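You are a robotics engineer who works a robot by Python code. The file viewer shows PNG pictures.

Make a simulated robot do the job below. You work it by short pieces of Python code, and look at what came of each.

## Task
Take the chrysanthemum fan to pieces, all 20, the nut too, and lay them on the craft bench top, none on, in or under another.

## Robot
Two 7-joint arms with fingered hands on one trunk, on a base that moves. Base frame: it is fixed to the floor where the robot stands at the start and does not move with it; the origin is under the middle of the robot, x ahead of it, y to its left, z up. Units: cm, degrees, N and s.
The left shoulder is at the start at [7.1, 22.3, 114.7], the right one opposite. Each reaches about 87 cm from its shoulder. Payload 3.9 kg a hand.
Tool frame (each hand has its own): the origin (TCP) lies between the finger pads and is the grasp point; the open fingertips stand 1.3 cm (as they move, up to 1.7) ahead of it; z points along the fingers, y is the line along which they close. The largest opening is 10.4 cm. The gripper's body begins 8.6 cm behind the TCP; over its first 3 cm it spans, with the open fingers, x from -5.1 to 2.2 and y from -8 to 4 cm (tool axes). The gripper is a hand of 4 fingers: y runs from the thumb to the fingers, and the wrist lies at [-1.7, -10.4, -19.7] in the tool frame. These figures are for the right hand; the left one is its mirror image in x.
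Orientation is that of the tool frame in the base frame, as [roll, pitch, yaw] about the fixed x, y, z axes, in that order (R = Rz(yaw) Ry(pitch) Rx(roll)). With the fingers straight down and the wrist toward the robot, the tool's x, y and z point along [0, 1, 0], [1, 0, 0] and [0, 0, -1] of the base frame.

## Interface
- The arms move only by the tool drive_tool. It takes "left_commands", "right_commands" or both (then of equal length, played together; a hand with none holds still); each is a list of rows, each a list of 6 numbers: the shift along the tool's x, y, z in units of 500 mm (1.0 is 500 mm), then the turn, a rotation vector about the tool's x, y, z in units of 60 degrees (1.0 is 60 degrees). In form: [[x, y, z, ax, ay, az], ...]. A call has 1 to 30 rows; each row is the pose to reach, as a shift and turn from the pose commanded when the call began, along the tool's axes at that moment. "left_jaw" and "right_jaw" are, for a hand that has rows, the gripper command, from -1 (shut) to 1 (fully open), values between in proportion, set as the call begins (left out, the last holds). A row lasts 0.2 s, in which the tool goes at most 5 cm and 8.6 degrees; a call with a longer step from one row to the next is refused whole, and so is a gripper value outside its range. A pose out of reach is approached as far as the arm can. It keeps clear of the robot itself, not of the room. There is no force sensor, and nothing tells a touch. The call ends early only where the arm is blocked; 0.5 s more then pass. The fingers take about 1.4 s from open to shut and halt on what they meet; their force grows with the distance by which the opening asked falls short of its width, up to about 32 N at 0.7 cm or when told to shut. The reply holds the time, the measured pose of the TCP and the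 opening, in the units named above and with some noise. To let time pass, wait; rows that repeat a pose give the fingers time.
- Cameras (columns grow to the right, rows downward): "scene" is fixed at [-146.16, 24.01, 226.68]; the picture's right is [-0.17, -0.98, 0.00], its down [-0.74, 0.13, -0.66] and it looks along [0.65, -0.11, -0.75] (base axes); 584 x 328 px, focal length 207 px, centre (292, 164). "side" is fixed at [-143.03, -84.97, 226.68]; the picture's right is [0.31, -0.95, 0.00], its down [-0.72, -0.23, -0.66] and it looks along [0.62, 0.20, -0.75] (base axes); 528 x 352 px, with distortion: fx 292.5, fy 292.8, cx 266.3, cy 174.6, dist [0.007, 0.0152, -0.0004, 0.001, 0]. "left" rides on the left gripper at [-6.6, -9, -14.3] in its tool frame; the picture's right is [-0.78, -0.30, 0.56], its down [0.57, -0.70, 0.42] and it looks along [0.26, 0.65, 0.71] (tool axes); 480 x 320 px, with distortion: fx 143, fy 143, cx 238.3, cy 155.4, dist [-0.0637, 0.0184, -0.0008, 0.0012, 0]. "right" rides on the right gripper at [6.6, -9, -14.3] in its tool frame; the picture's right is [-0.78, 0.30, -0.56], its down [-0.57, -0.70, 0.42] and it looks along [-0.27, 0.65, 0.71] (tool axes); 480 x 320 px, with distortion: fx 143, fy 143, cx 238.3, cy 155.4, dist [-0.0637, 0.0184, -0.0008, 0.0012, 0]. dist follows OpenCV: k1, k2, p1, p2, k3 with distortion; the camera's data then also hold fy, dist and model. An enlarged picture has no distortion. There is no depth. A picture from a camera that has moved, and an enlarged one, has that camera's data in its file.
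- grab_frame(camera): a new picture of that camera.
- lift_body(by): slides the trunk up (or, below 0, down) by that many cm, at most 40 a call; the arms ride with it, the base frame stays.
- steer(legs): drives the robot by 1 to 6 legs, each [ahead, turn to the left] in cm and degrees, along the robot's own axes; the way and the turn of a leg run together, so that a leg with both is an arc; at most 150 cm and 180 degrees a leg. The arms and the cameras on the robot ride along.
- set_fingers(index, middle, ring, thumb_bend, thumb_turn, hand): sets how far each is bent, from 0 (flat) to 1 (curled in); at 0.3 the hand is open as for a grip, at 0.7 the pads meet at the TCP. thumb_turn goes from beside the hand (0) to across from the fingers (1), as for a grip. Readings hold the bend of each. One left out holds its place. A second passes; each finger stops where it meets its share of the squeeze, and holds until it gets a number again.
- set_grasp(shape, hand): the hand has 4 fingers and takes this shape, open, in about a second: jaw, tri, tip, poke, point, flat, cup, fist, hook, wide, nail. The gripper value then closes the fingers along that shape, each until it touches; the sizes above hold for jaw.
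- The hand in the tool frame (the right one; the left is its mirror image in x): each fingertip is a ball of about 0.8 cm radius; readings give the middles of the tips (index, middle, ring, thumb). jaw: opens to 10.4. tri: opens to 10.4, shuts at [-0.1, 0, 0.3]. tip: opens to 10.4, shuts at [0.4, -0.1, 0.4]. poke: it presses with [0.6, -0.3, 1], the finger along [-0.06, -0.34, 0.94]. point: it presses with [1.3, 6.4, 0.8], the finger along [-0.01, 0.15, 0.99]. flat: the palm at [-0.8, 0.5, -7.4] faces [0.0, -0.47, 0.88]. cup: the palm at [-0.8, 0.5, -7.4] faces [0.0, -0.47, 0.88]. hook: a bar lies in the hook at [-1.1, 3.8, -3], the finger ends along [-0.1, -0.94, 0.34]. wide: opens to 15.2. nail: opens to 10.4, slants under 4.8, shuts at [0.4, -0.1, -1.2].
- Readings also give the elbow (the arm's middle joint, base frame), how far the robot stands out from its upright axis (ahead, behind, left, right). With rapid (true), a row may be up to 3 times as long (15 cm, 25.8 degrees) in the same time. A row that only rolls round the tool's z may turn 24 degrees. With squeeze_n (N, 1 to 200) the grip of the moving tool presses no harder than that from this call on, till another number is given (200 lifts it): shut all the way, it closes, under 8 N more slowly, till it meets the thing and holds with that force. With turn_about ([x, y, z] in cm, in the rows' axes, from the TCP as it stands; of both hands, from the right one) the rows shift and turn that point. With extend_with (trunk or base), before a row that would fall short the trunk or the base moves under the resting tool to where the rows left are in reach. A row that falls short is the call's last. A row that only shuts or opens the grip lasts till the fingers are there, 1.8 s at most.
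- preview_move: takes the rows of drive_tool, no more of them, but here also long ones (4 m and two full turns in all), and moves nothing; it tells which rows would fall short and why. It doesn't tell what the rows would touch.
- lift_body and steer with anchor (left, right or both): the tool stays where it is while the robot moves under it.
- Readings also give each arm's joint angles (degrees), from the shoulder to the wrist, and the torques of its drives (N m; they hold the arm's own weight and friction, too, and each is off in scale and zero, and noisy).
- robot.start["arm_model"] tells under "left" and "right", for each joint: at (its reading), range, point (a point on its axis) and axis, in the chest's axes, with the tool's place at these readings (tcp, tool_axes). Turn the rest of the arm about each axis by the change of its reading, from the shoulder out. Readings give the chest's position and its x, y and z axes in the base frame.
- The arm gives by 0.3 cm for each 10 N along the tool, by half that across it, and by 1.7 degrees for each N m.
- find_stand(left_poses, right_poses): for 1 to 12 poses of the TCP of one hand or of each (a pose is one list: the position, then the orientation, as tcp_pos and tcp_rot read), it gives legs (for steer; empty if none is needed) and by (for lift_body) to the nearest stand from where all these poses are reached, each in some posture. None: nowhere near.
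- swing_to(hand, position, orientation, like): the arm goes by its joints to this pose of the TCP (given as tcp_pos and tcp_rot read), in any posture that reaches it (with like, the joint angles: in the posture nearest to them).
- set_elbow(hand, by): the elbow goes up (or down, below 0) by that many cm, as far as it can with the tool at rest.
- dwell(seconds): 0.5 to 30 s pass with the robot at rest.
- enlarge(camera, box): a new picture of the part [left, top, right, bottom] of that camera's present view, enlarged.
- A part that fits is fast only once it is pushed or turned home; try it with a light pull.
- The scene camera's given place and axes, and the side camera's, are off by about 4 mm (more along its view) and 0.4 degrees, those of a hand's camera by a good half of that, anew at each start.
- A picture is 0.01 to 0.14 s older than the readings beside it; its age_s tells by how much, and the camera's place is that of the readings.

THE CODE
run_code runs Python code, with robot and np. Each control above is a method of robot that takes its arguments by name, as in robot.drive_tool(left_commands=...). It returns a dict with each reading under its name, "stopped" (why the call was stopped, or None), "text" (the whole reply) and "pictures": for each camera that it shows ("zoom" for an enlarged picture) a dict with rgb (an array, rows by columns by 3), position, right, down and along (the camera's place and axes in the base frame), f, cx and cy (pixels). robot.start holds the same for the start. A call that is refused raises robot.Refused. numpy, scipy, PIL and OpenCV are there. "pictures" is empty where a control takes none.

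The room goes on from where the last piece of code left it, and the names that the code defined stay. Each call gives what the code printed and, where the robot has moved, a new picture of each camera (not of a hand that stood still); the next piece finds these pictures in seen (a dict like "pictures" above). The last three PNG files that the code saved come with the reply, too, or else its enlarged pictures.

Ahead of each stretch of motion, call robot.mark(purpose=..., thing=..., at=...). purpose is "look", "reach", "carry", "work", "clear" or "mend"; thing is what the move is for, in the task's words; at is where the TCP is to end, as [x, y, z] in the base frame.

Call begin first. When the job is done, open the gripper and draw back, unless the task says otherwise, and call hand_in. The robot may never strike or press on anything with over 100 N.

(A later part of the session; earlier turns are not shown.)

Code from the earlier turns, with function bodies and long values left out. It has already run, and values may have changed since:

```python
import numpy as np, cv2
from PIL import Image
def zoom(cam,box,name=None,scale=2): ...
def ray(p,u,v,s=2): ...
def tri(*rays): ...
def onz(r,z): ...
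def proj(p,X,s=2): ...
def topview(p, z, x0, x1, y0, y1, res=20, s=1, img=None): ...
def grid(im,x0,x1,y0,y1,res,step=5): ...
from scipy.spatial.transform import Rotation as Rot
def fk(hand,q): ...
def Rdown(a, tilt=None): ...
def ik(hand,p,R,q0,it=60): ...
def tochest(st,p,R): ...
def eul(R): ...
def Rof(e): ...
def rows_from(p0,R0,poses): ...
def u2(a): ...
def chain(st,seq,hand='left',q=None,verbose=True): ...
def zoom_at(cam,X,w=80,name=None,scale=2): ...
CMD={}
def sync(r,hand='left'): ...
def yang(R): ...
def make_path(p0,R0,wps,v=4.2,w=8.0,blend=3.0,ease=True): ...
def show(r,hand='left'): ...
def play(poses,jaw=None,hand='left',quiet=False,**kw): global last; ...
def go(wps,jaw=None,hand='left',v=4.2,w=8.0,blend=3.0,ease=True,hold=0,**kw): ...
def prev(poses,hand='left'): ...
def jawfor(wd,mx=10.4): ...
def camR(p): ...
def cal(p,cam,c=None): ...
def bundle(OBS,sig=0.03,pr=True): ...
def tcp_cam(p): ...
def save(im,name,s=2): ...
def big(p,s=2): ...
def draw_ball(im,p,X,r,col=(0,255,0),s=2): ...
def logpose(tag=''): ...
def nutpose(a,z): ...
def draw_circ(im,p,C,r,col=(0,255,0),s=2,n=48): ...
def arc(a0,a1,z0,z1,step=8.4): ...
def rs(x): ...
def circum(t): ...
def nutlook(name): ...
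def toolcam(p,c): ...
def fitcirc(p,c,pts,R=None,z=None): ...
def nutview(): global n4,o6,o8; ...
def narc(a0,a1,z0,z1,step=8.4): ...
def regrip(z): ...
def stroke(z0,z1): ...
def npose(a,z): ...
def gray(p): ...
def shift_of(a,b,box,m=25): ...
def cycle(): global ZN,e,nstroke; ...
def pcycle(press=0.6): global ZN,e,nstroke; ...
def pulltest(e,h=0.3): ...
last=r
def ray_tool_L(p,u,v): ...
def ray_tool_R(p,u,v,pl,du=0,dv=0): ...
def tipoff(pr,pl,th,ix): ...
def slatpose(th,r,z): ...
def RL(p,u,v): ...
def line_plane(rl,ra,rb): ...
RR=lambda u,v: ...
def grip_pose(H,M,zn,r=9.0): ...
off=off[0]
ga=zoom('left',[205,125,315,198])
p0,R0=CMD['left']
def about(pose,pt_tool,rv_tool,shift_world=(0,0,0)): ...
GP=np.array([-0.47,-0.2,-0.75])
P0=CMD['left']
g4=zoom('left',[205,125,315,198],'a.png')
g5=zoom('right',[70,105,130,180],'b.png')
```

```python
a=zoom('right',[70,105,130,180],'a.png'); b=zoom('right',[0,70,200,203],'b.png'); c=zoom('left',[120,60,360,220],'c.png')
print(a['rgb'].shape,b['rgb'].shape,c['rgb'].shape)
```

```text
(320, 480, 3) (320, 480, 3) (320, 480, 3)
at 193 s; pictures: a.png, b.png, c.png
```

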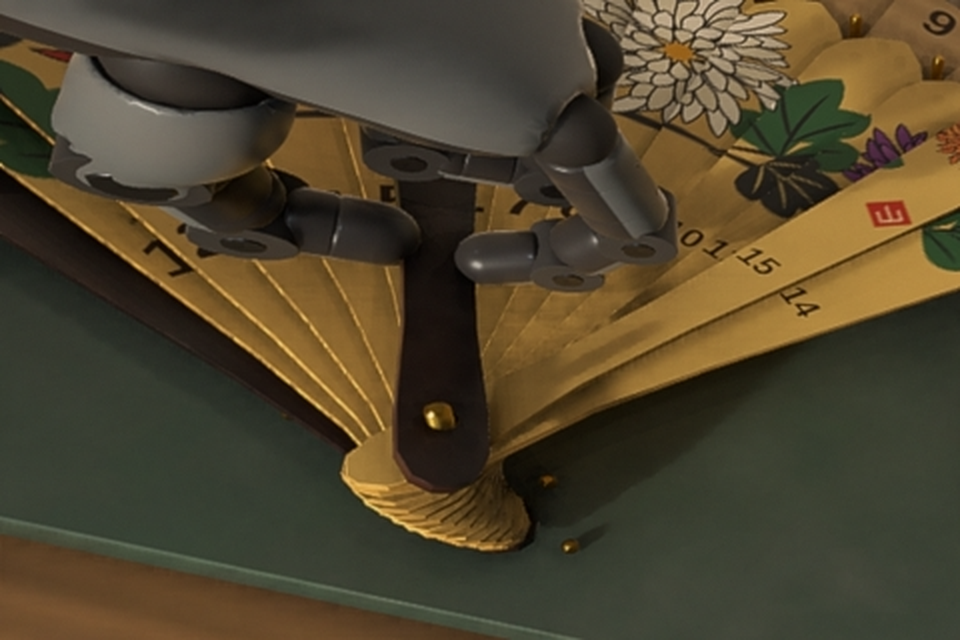

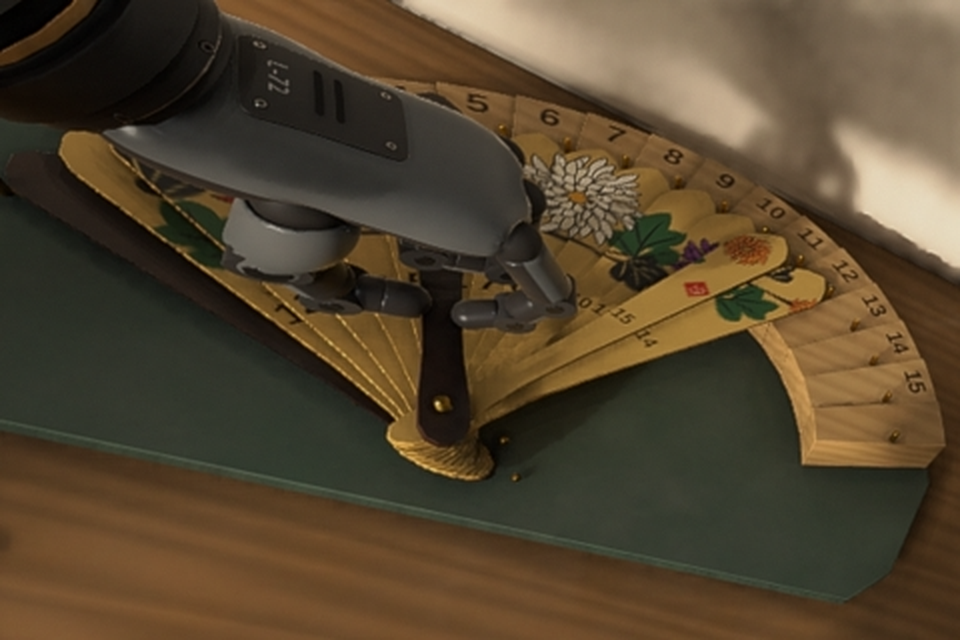

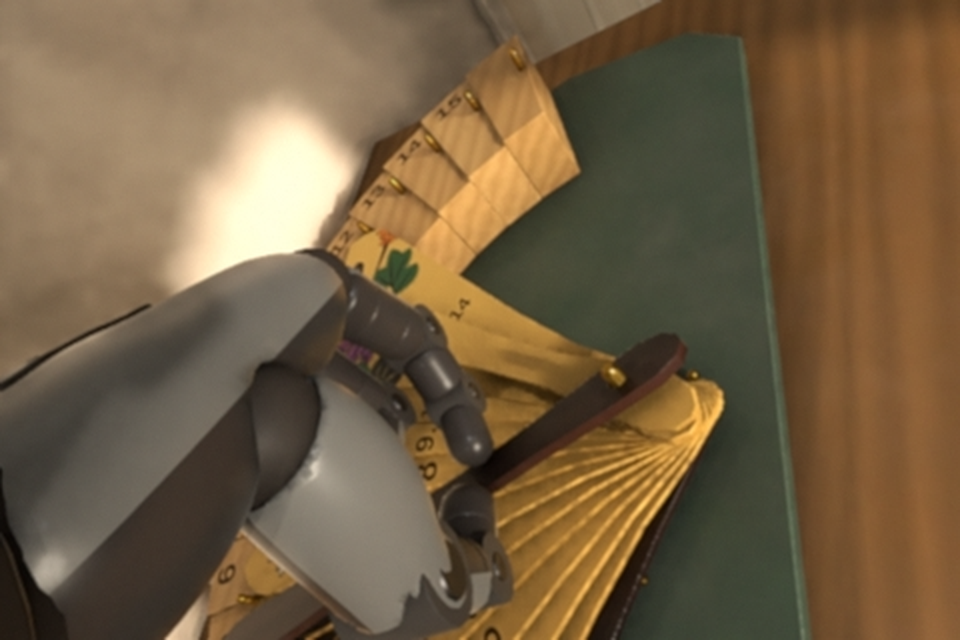

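```python
g=robot.grab_frame(camera='right')['pictures']['right']
print(g['position'],g['right'],g['down'],g['along'])
a=zoom_at('right',np.array([71.3,23.5,86.0]),40,'a.png'); print(a['f'],a['cx'],a['cy'])
c=zoom('left',[220,125,340,205],'c.png'); print(c['f'])
b=zoom_at('side',np.array([71.3,23.5,86.0]),60,'b.png')
```

```text
[ 57.87   9.1  127.1 ] [ 0.1333 -0.8186  0.5587] [-0.8019 -0.4204 -0.4246] [ 0.5824 -0.3914 -0.7125]
1535.9 1851.5 134.2
553.6
at 193 s; pictures: a.png, c.png, b.png
```

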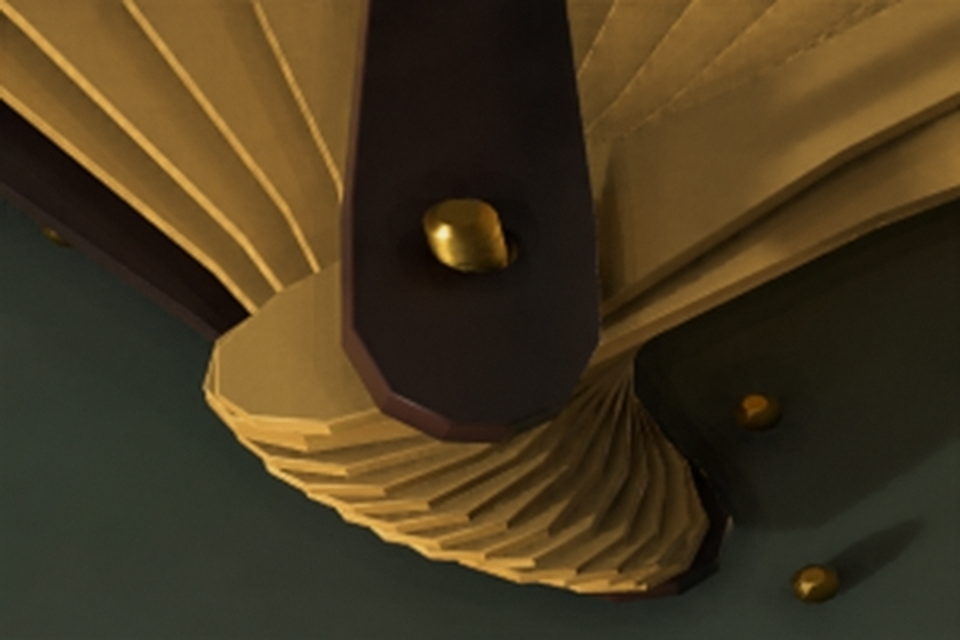

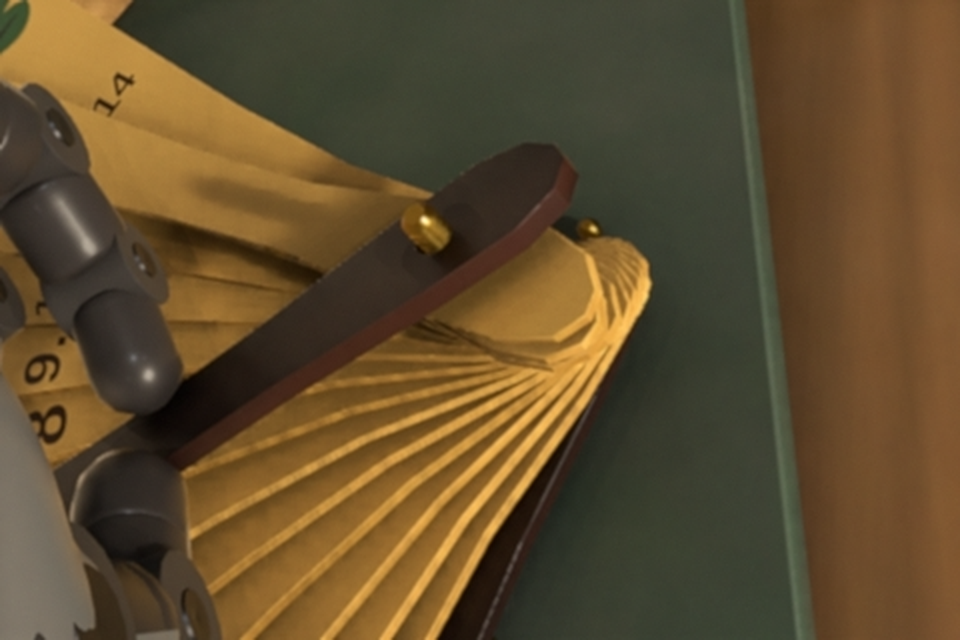

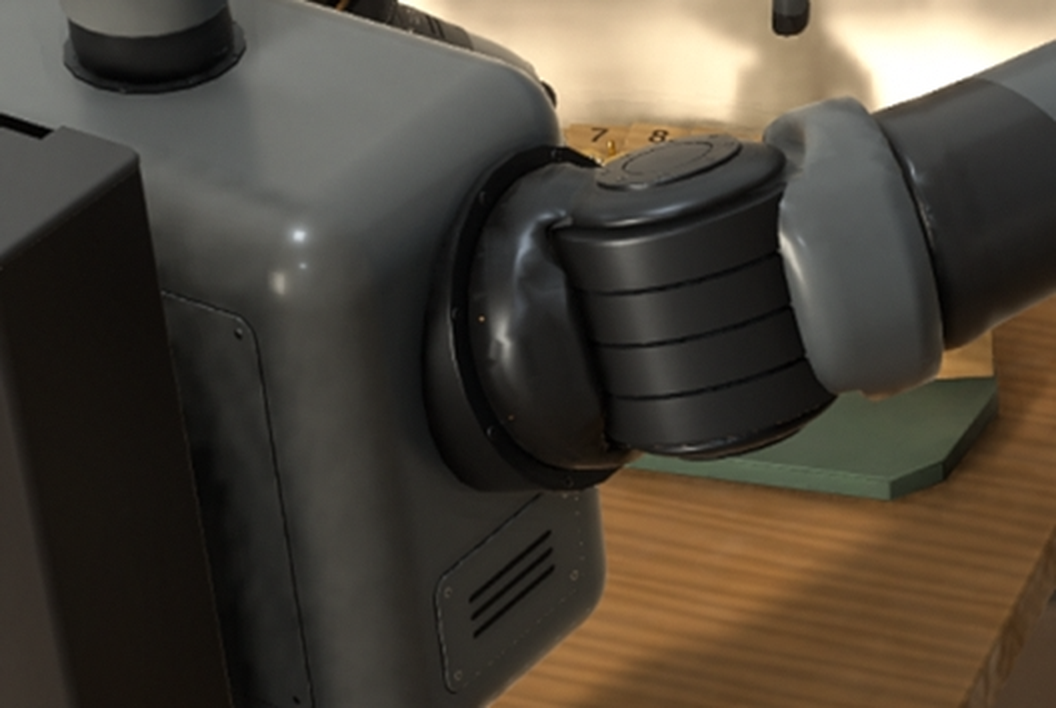

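```python
P0=(CMD['left'][0].copy(),CMD['left'][1].copy())
P1=about(P0,GP,[-4,0,0],(0.22,-0.35,0.0))
P2=about(P0,GP,[-14,0,0],(0.22,-0.35,0.0))
robot.mark(purpose='mend',thing='top guard',at=[float(x) for x in P2[0]])
go([P1,P2],v=0.2,w=3.0,blend=0,ease=False,hold=1)
a=zoom('right',[70,105,130,180],'a.png'); c=zoom('left',[220,125,340,205],'c.png')
```

```text
t 194.4 stop None pos [76.57, 25.71, 87.43] rot [165.9, 0.1, 35.8] w 0.47 tips [[-0.79, 0.86, -1.15], [1.07, -0.13, -5.77], [3.0, -0.47, -6.43], [0.1, -1.27, -1.43]] q [12.4, 69.0, -29.6, 113.2, 74.4, -32.8, -12.4] cz 120.86
at 195 s; pictures: scene, left, side, a.png, c.png
```

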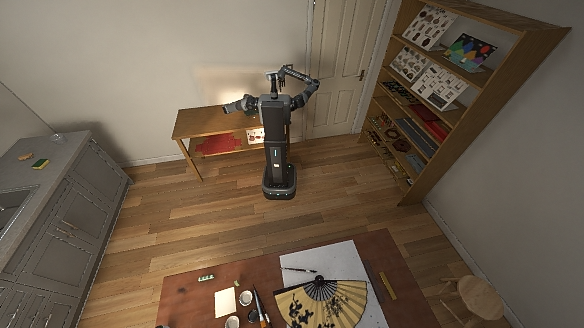

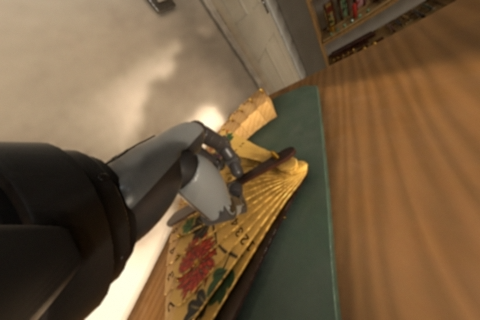

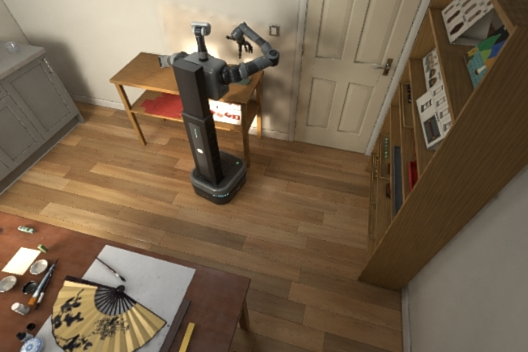

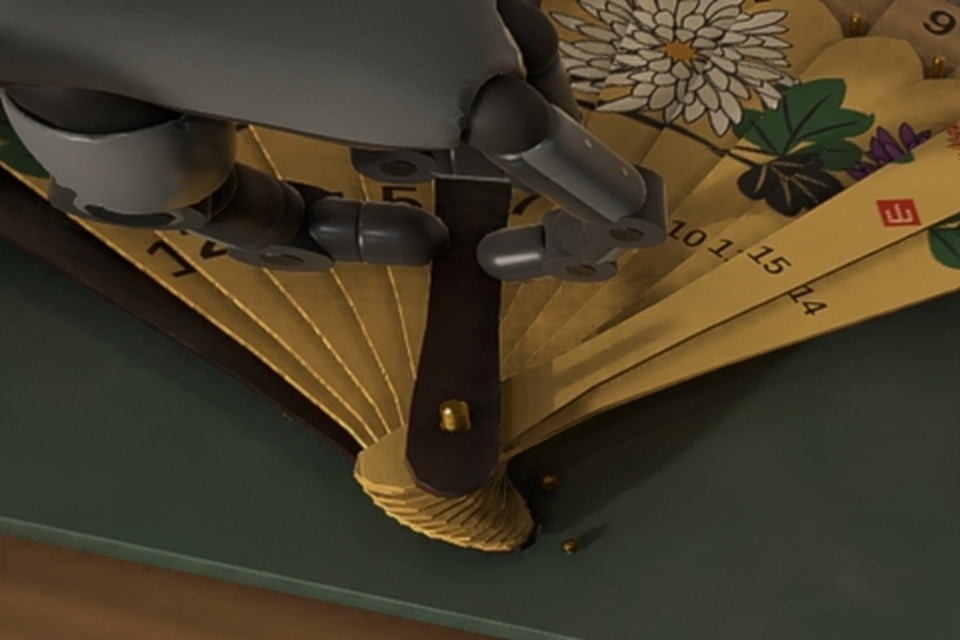

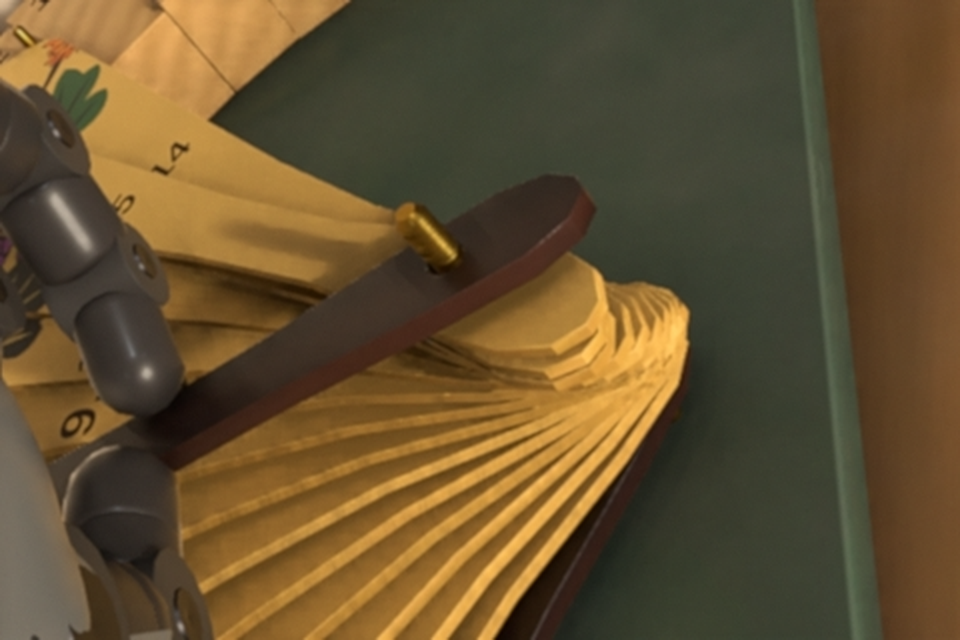

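```python
a=zoom('right',[78,128,118,155],'a.png'); c=zoom('left',[255,140,315,180],'c.png')
print(a['f'],c['f'])
```

```text
1535.9 1119.2
at 197 s; pictures: a.png, c.png
```

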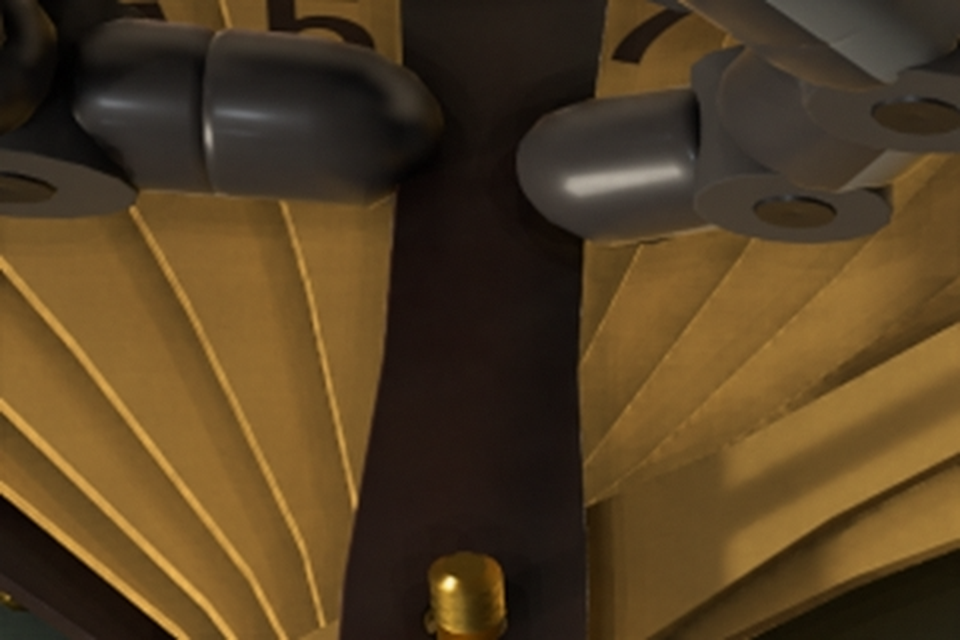

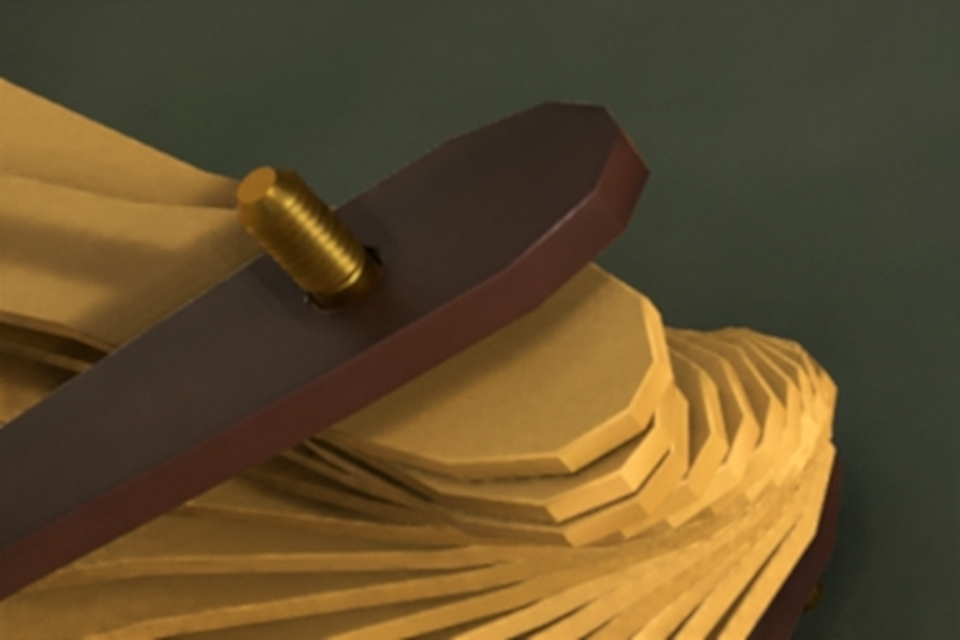

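```python
zr=zoom('right',[78,138,118,165],'a.png'); zl=c
print(last['left_fingertips'])
pc,Rc=logpose('unrolled')
g5=zoom('right',[70,105,130,180],'b.png')
cc=cal(g5,'right')
T=last['left_fingertips']
print('pred thumb ball',proj(cc,pc+Rc@np.array(T[3])),'index ball',proj(cc,pc+Rc@np.array(T[0])))
```

```text
[[-0.79, 0.86, -1.15], [1.07, -0.13, -5.77], [3.0, -0.47, -6.43], [0.1, -1.27, -1.43]]
unrolled cmd [76.49 25.98 87.41] read-cmd [ 0.08 -0.27  0.02] cam-cmd [ 0.14 -0.29  0.07] rot [-0.1   0.02 -0.19]
pred thumb ball [406.43711352 219.72192342] index ball [518.47713648 241.38696364]
at 197 s; pictures: a.png, b.png
```

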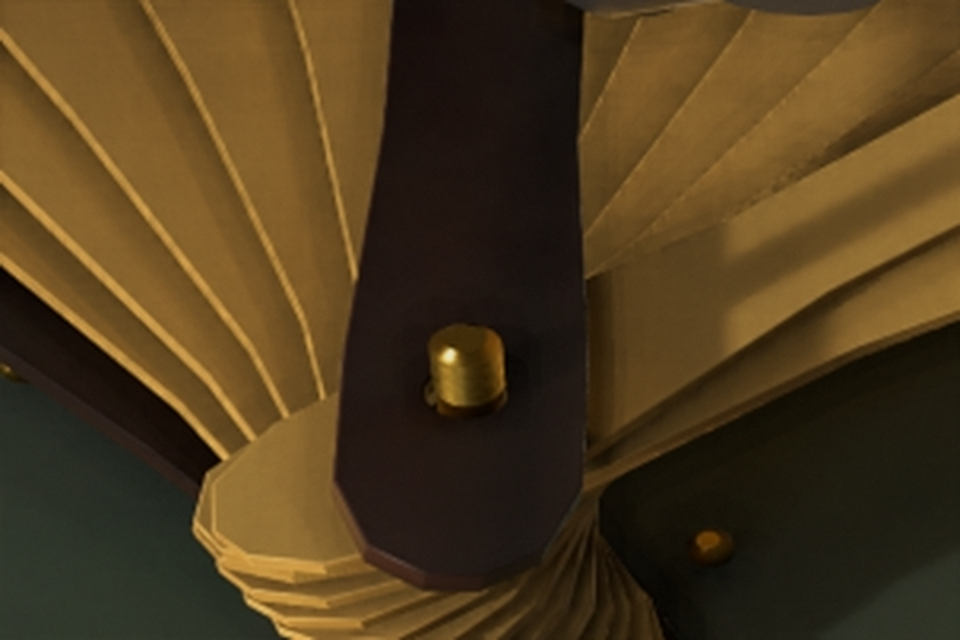

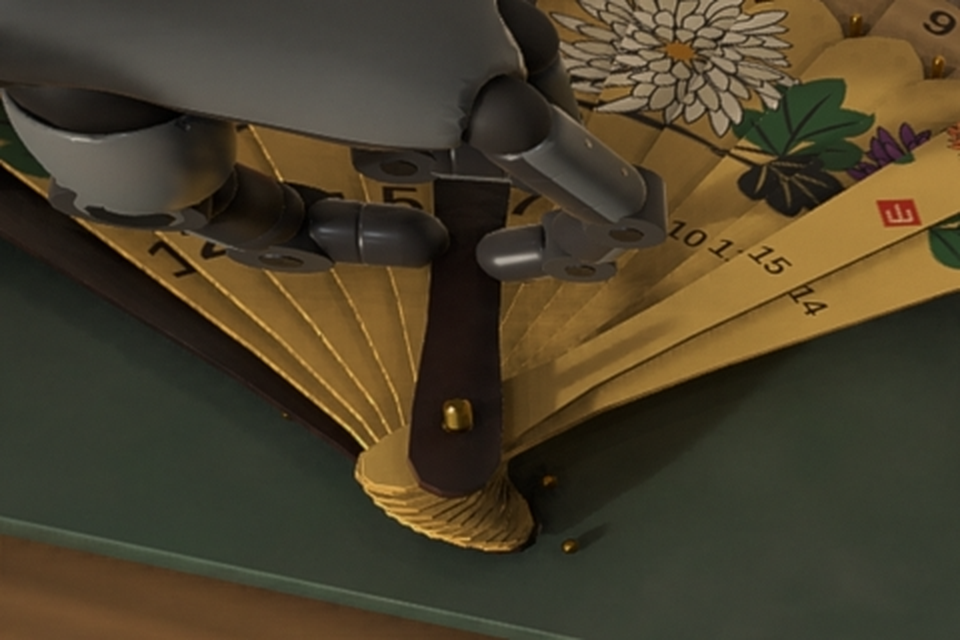

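```python
zl=zoom('left',[255,140,315,180],'c.png')
k=zr['f']/g5['f']; print(k)
pl=last['pictures']['left']
pc,Rc=tcp_cam(zl)
def T2(L,Rr,off=(-3,13)):
    X,e=tri(ray_tool_L(zl,*L),ray_tool_R(zr,*Rr,zl,off[0]*k,off[1]*k))
    return X,e,(CMD['left'][0]+CMD['left'][1]@X).round(2)
for nm,L,Rr in [('top',(257,186),(466,340)),('hole',(343,281),(467,398)),('v1',(503,272),(335,485)),('v2',(597,192),(364,548)),('v3',(620,135),(424,574)),('v4',(603,106),(490,575)),('v5',(545,101),(545,545)),('v6',(445,140),(580,480))]:
    print(nm,*T2(L,Rr))
```

```text
2.670201668984701
Traceback (most recent call last):
  File "code93", line 3, in <module>
    pl=last['pictures']['left']
       ~~~~~~~~~~~~~~~~^^^^^^^^
KeyError: 'left'
at 197 s; pictures: c.png
```

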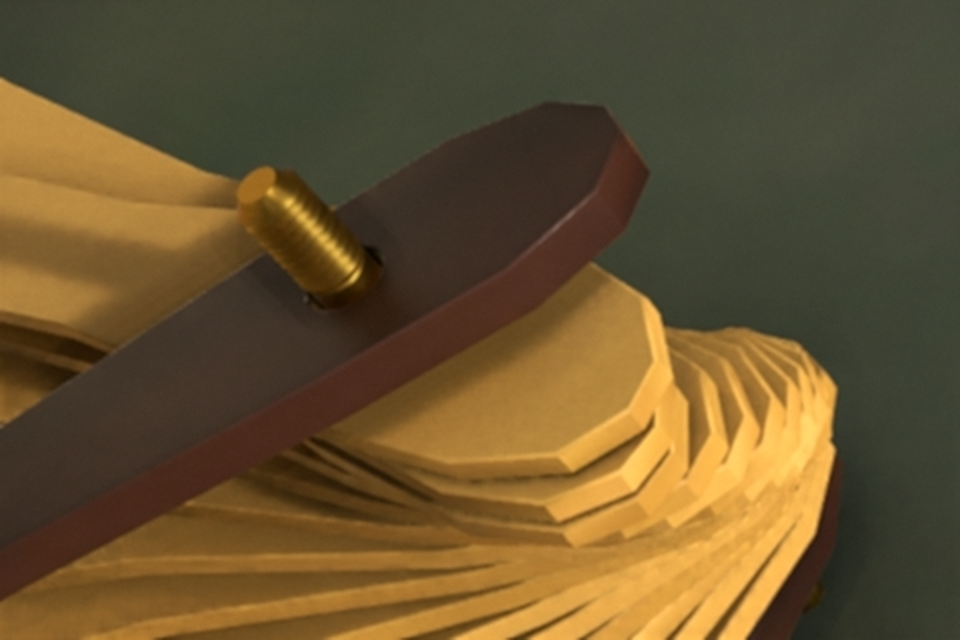

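```python
def T2(L,Rr,off=(-3,13)):
    X,e=tri(ray_tool_L(zl,*L),ray_tool_R(zr,*Rr,zl,off[0]*k,off[1]*k))
    return X,e,(CMD['left'][0]+CMD['left'][1]@X).round(2)
for nm,L,Rr in [('top',(257,186),(466,340)),('hole',(343,281),(467,398)),('v1',(503,272),(335,485)),('v2',(597,192),(364,548)),('v3',(620,135),(424,574)),('v4',(603,106),(490,575)),('v5',(545,101),(545,545)),('v6',(445,140),(580,480))]:
    print(nm,*T2(L,Rr))
```

```text
top [-5.62 -0.43 -2.03] [0.01, 0.01] [71.42 23.4  89.28]
hole [-5.7  -0.8  -1.07] [0.01, 0.01] [71.28 23.45 88.26]
v1 [-6.59 -1.66 -1.48] [0.03, 0.03] [70.01 23.68 88.45]
v2 [-7.31 -1.52 -1.46] [0.0, 0.0] [69.51 23.14 88.46]
v3 [-7.63 -1.18 -1.32] [0.0, 0.0] [69.47 22.66 88.41]
v4 [-7.67 -0.79 -1.1 ] [0.01, 0.01] [69.69 22.29 88.29]
v5 [-7.41 -0.42 -0.97] [0.02, 0.02] [70.13 22.13 88.25]
v6 [-6.73 -0.14 -0.85] [0.03, 0.03] [70.85 22.28 88.2 ]
at 197 s; pictures: none, as the robot has not moved
```

```python
zf=zoom('left',[212,165,272,205],'c.png')
im=np.array(Image.open('c.png')).astype(float); im=(255*(im/255)**0.55).astype(np.uint8); Image.fromarray(im).save('c.png')
zq=zoom('right',[86,124,112,142],'a.png')
im=np.array(Image.open('a.png')).astype(float); im=(255*(im/255)**0.55).astype(np.uint8); Image.fromarray(im).save('a.png')
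```

```text
at 197 s; pictures: c.png, a.png
```

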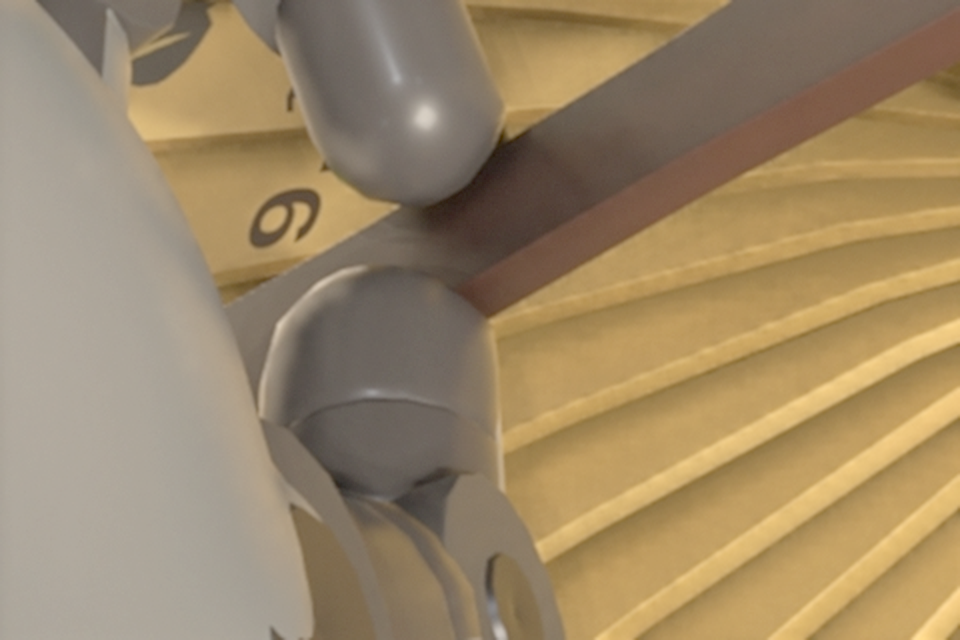

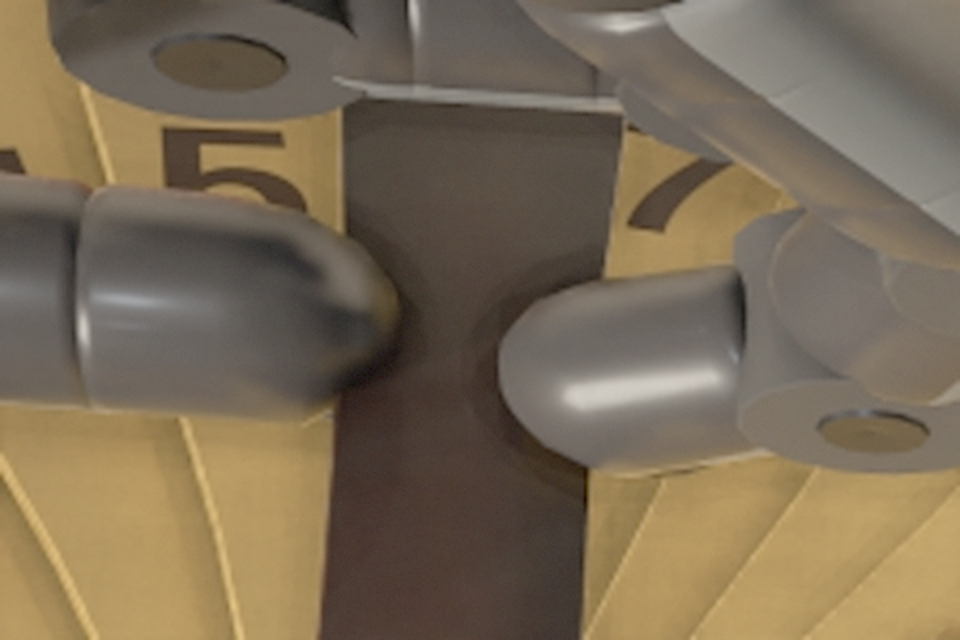

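```python
AX=np.array([0.993,0.092,0.07]); AX/=np.linalg.norm(AX); HO=np.array([-5.7,-0.8,-0.87])
P0=(CMD['left'][0].copy(),CMD['left'][1].copy())
P1=about(P0,HO,-13*AX,(0.05,-0.08,-0.1))
robot.mark(purpose='mend',thing='top guard',at=[float(x) for x in P1[0]])
go([P1],v=0.3,w=3.0,blend=0,ease=False,hold=1)
g5=zoom('right',[70,105,130,180],'a.png'); zl=zoom('left',[255,140,315,180],'c.png'); zr=zoom('right',[78,138,118,165],'b.png')
```

```text
t 198.1 stop None pos [76.48, 25.71, 87.32] rot [152.8, 1.4, 36.2] w 0.47 tips [[-0.79, 0.86, -1.15], [1.07, -0.13, -5.77], [3.0, -0.47, -6.43], [-0.03, -1.44, -1.26]] q [4.3, 67.2, -23.1, 112.1, 92.4, -21.8, -32.6] cz 120.86
at 199 s; pictures: scene, left, side, a.png, c.png, b.png
```

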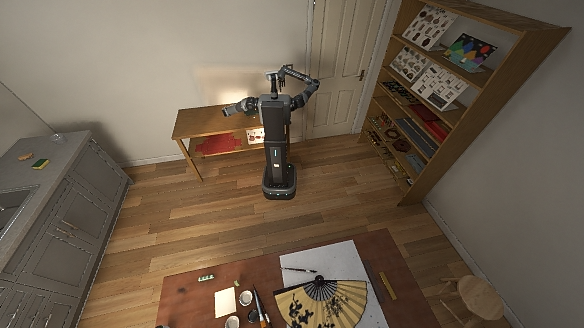

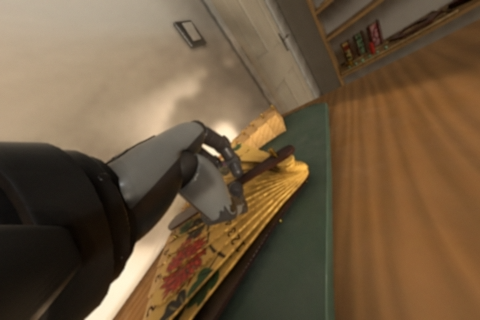

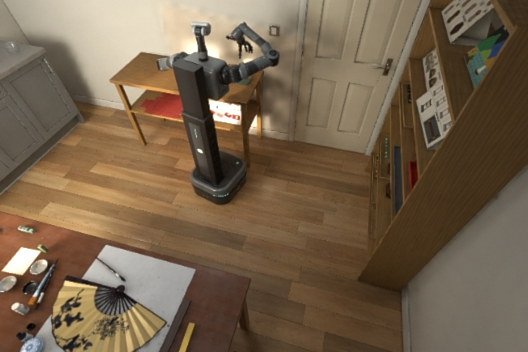

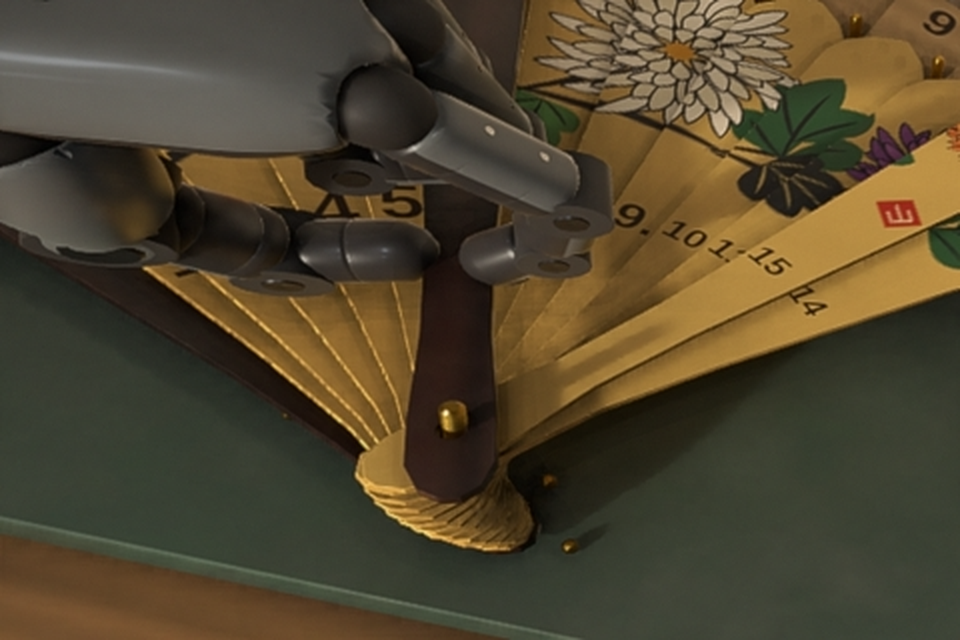

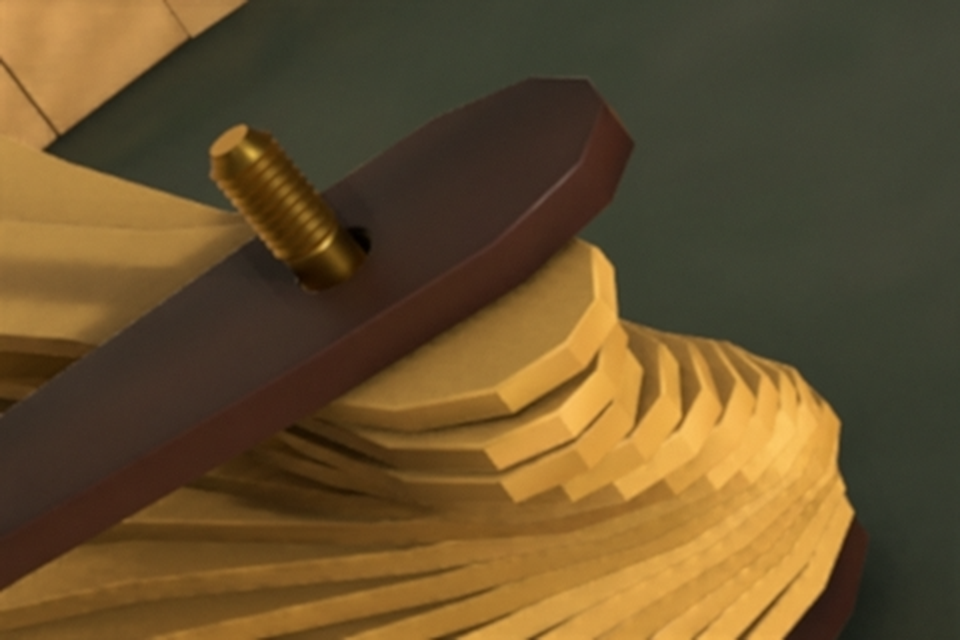

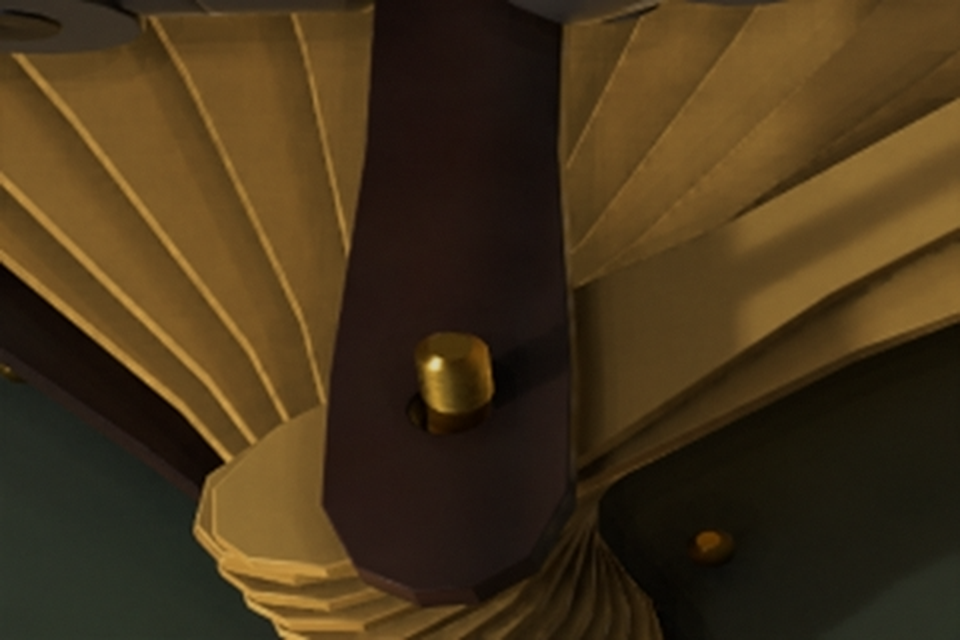

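```python
P0=(CMD['left'][0].copy(),CMD['left'][1].copy())
P1=about(P0,HO,6*AX,(0.12,-0.04,1.0))
robot.mark(purpose='carry',thing='top guard',at=[float(x) for x in P1[0]])
go([P1],v=0.25,w=3.0,blend=0,ease=False,hold=0)
g5=zoom('right',[70,105,130,180],'a.png'); zl=zoom('left',[255,140,315,180],'c.png'); zr=zoom('right',[78,138,118,165],'b.png')
```

```text
t 200.7 stop None pos [76.62, 25.78, 88.25] rot [158.8, 0.7, 36.2] w 0.47 tips [[-0.79, 0.86, -1.15], [1.07, -0.13, -5.77], [3.0, -0.47, -6.43], [-0.03, -1.44, -1.26]] q [8.3, 70.0, -26.4, 113.7, 82.0, -25.5, -19.5] cz 120.86
at 201 s; pictures: scene, left, side, a.png, c.png, b.png
```

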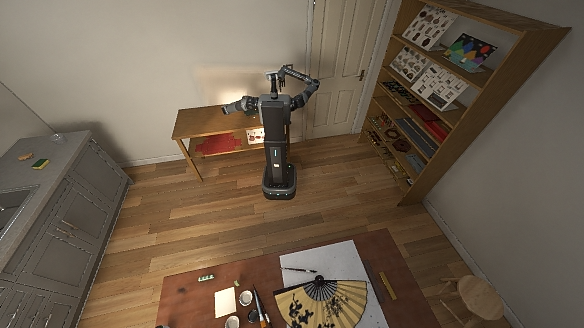

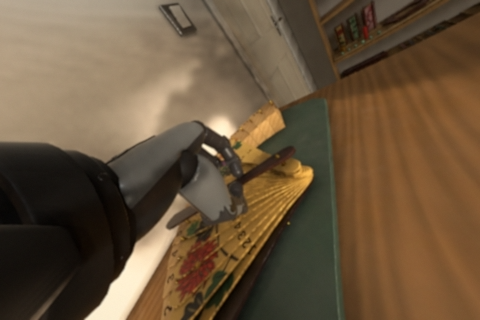

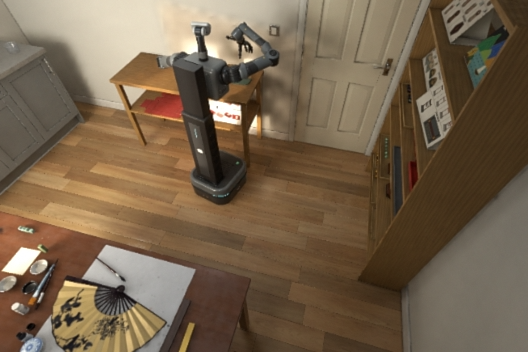

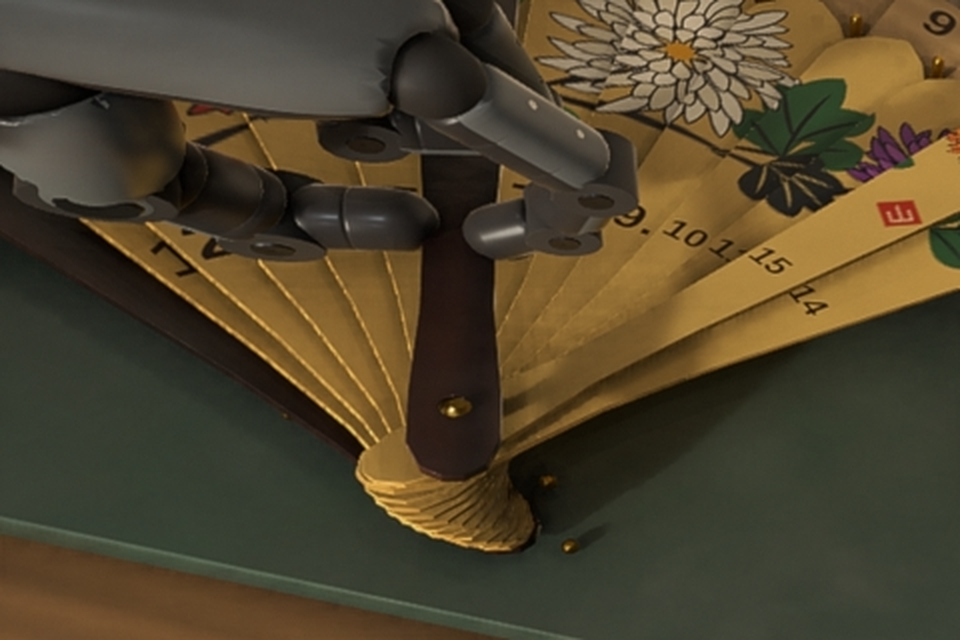

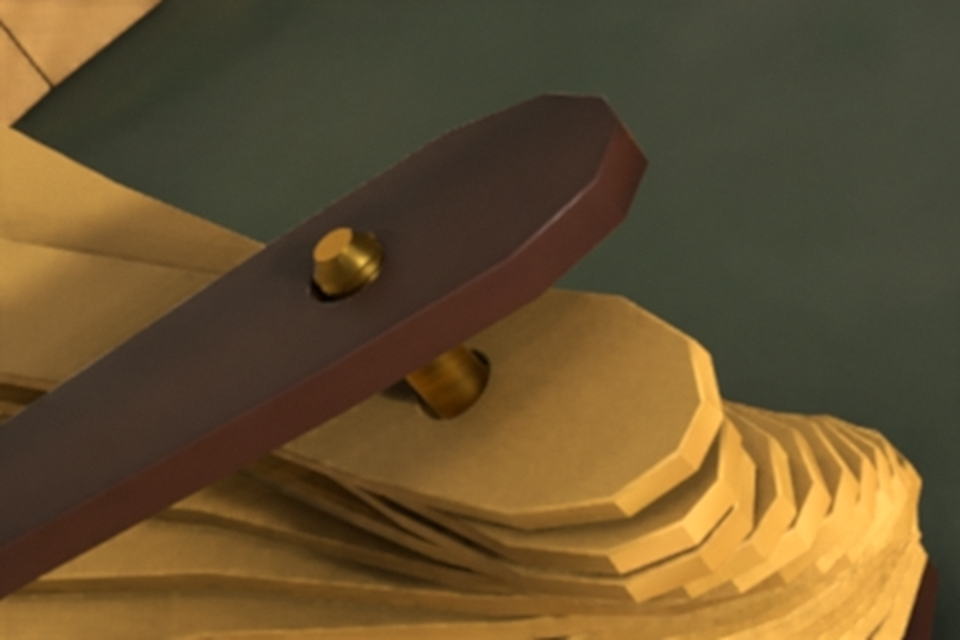

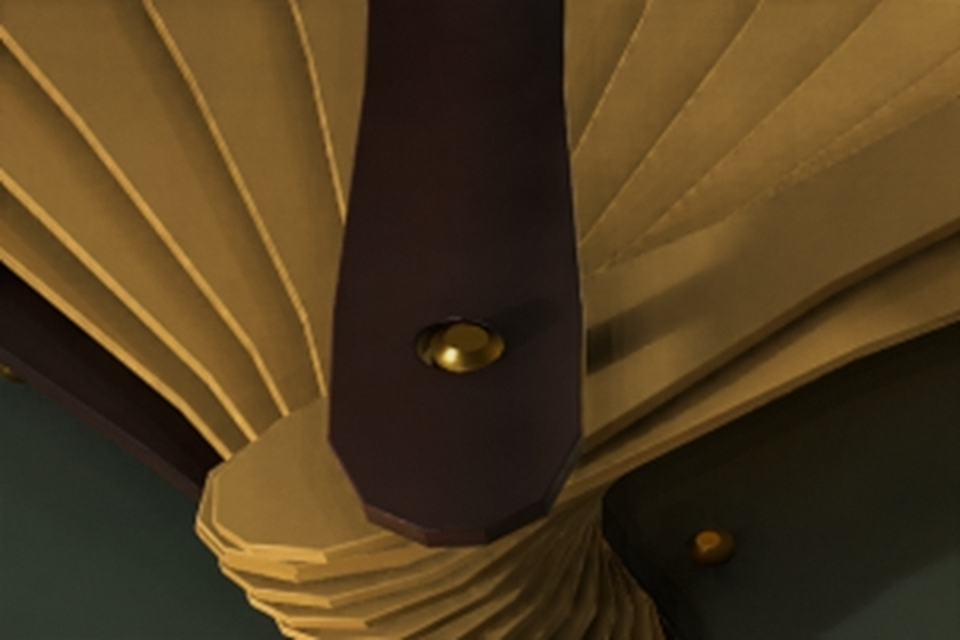

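```python
P0=(CMD['left'][0].copy(),CMD['left'][1].copy())
P1=(P0[0]+[0.1,-0.03,1.0],P0[1])
R2=Rdown(-45)@Rot.from_euler('x',-12,degrees=True).as_matrix()
P2=(np.array([77.2,29.5,93.0]),R2)
P3=(np.array([83.0,46.0,92.0]),Rdown(-12))
robot.mark(purpose='carry',thing='top guard',at=[87.0,57.5,82.1])
go([(P1[0],P1[1],0.45),(P1[0]+[0,0.2,1.6],P1[1],1.2),(P2[0],P2[1],2.5),(P3[0],P3[1],3.5)],w=7.0,blend=1.0)
g4=zoom('right',[0,70,200,203],'b.png'); g5=zoom('right',[70,105,130,180],'a.png'); zl=zoom('left',[120,100,360,260],'c.png')
```

```text
t 203.8 stop None pos [83.02, 45.81, 92.13] rot [179.8, 0.2, 77.9] w 0.47 tips [[-0.79, 0.86, -1.15], [1.07, -0.13, -5.77], [3.0, -0.47, -6.43], [-0.03, -1.44, -1.26]] q [12.3, 79.5, -22.4, 101.8, 62.7, -47.3, 25.9] cz 120.92
at 204 s; pictures: scene, left, side, b.png, a.png, c.png
```

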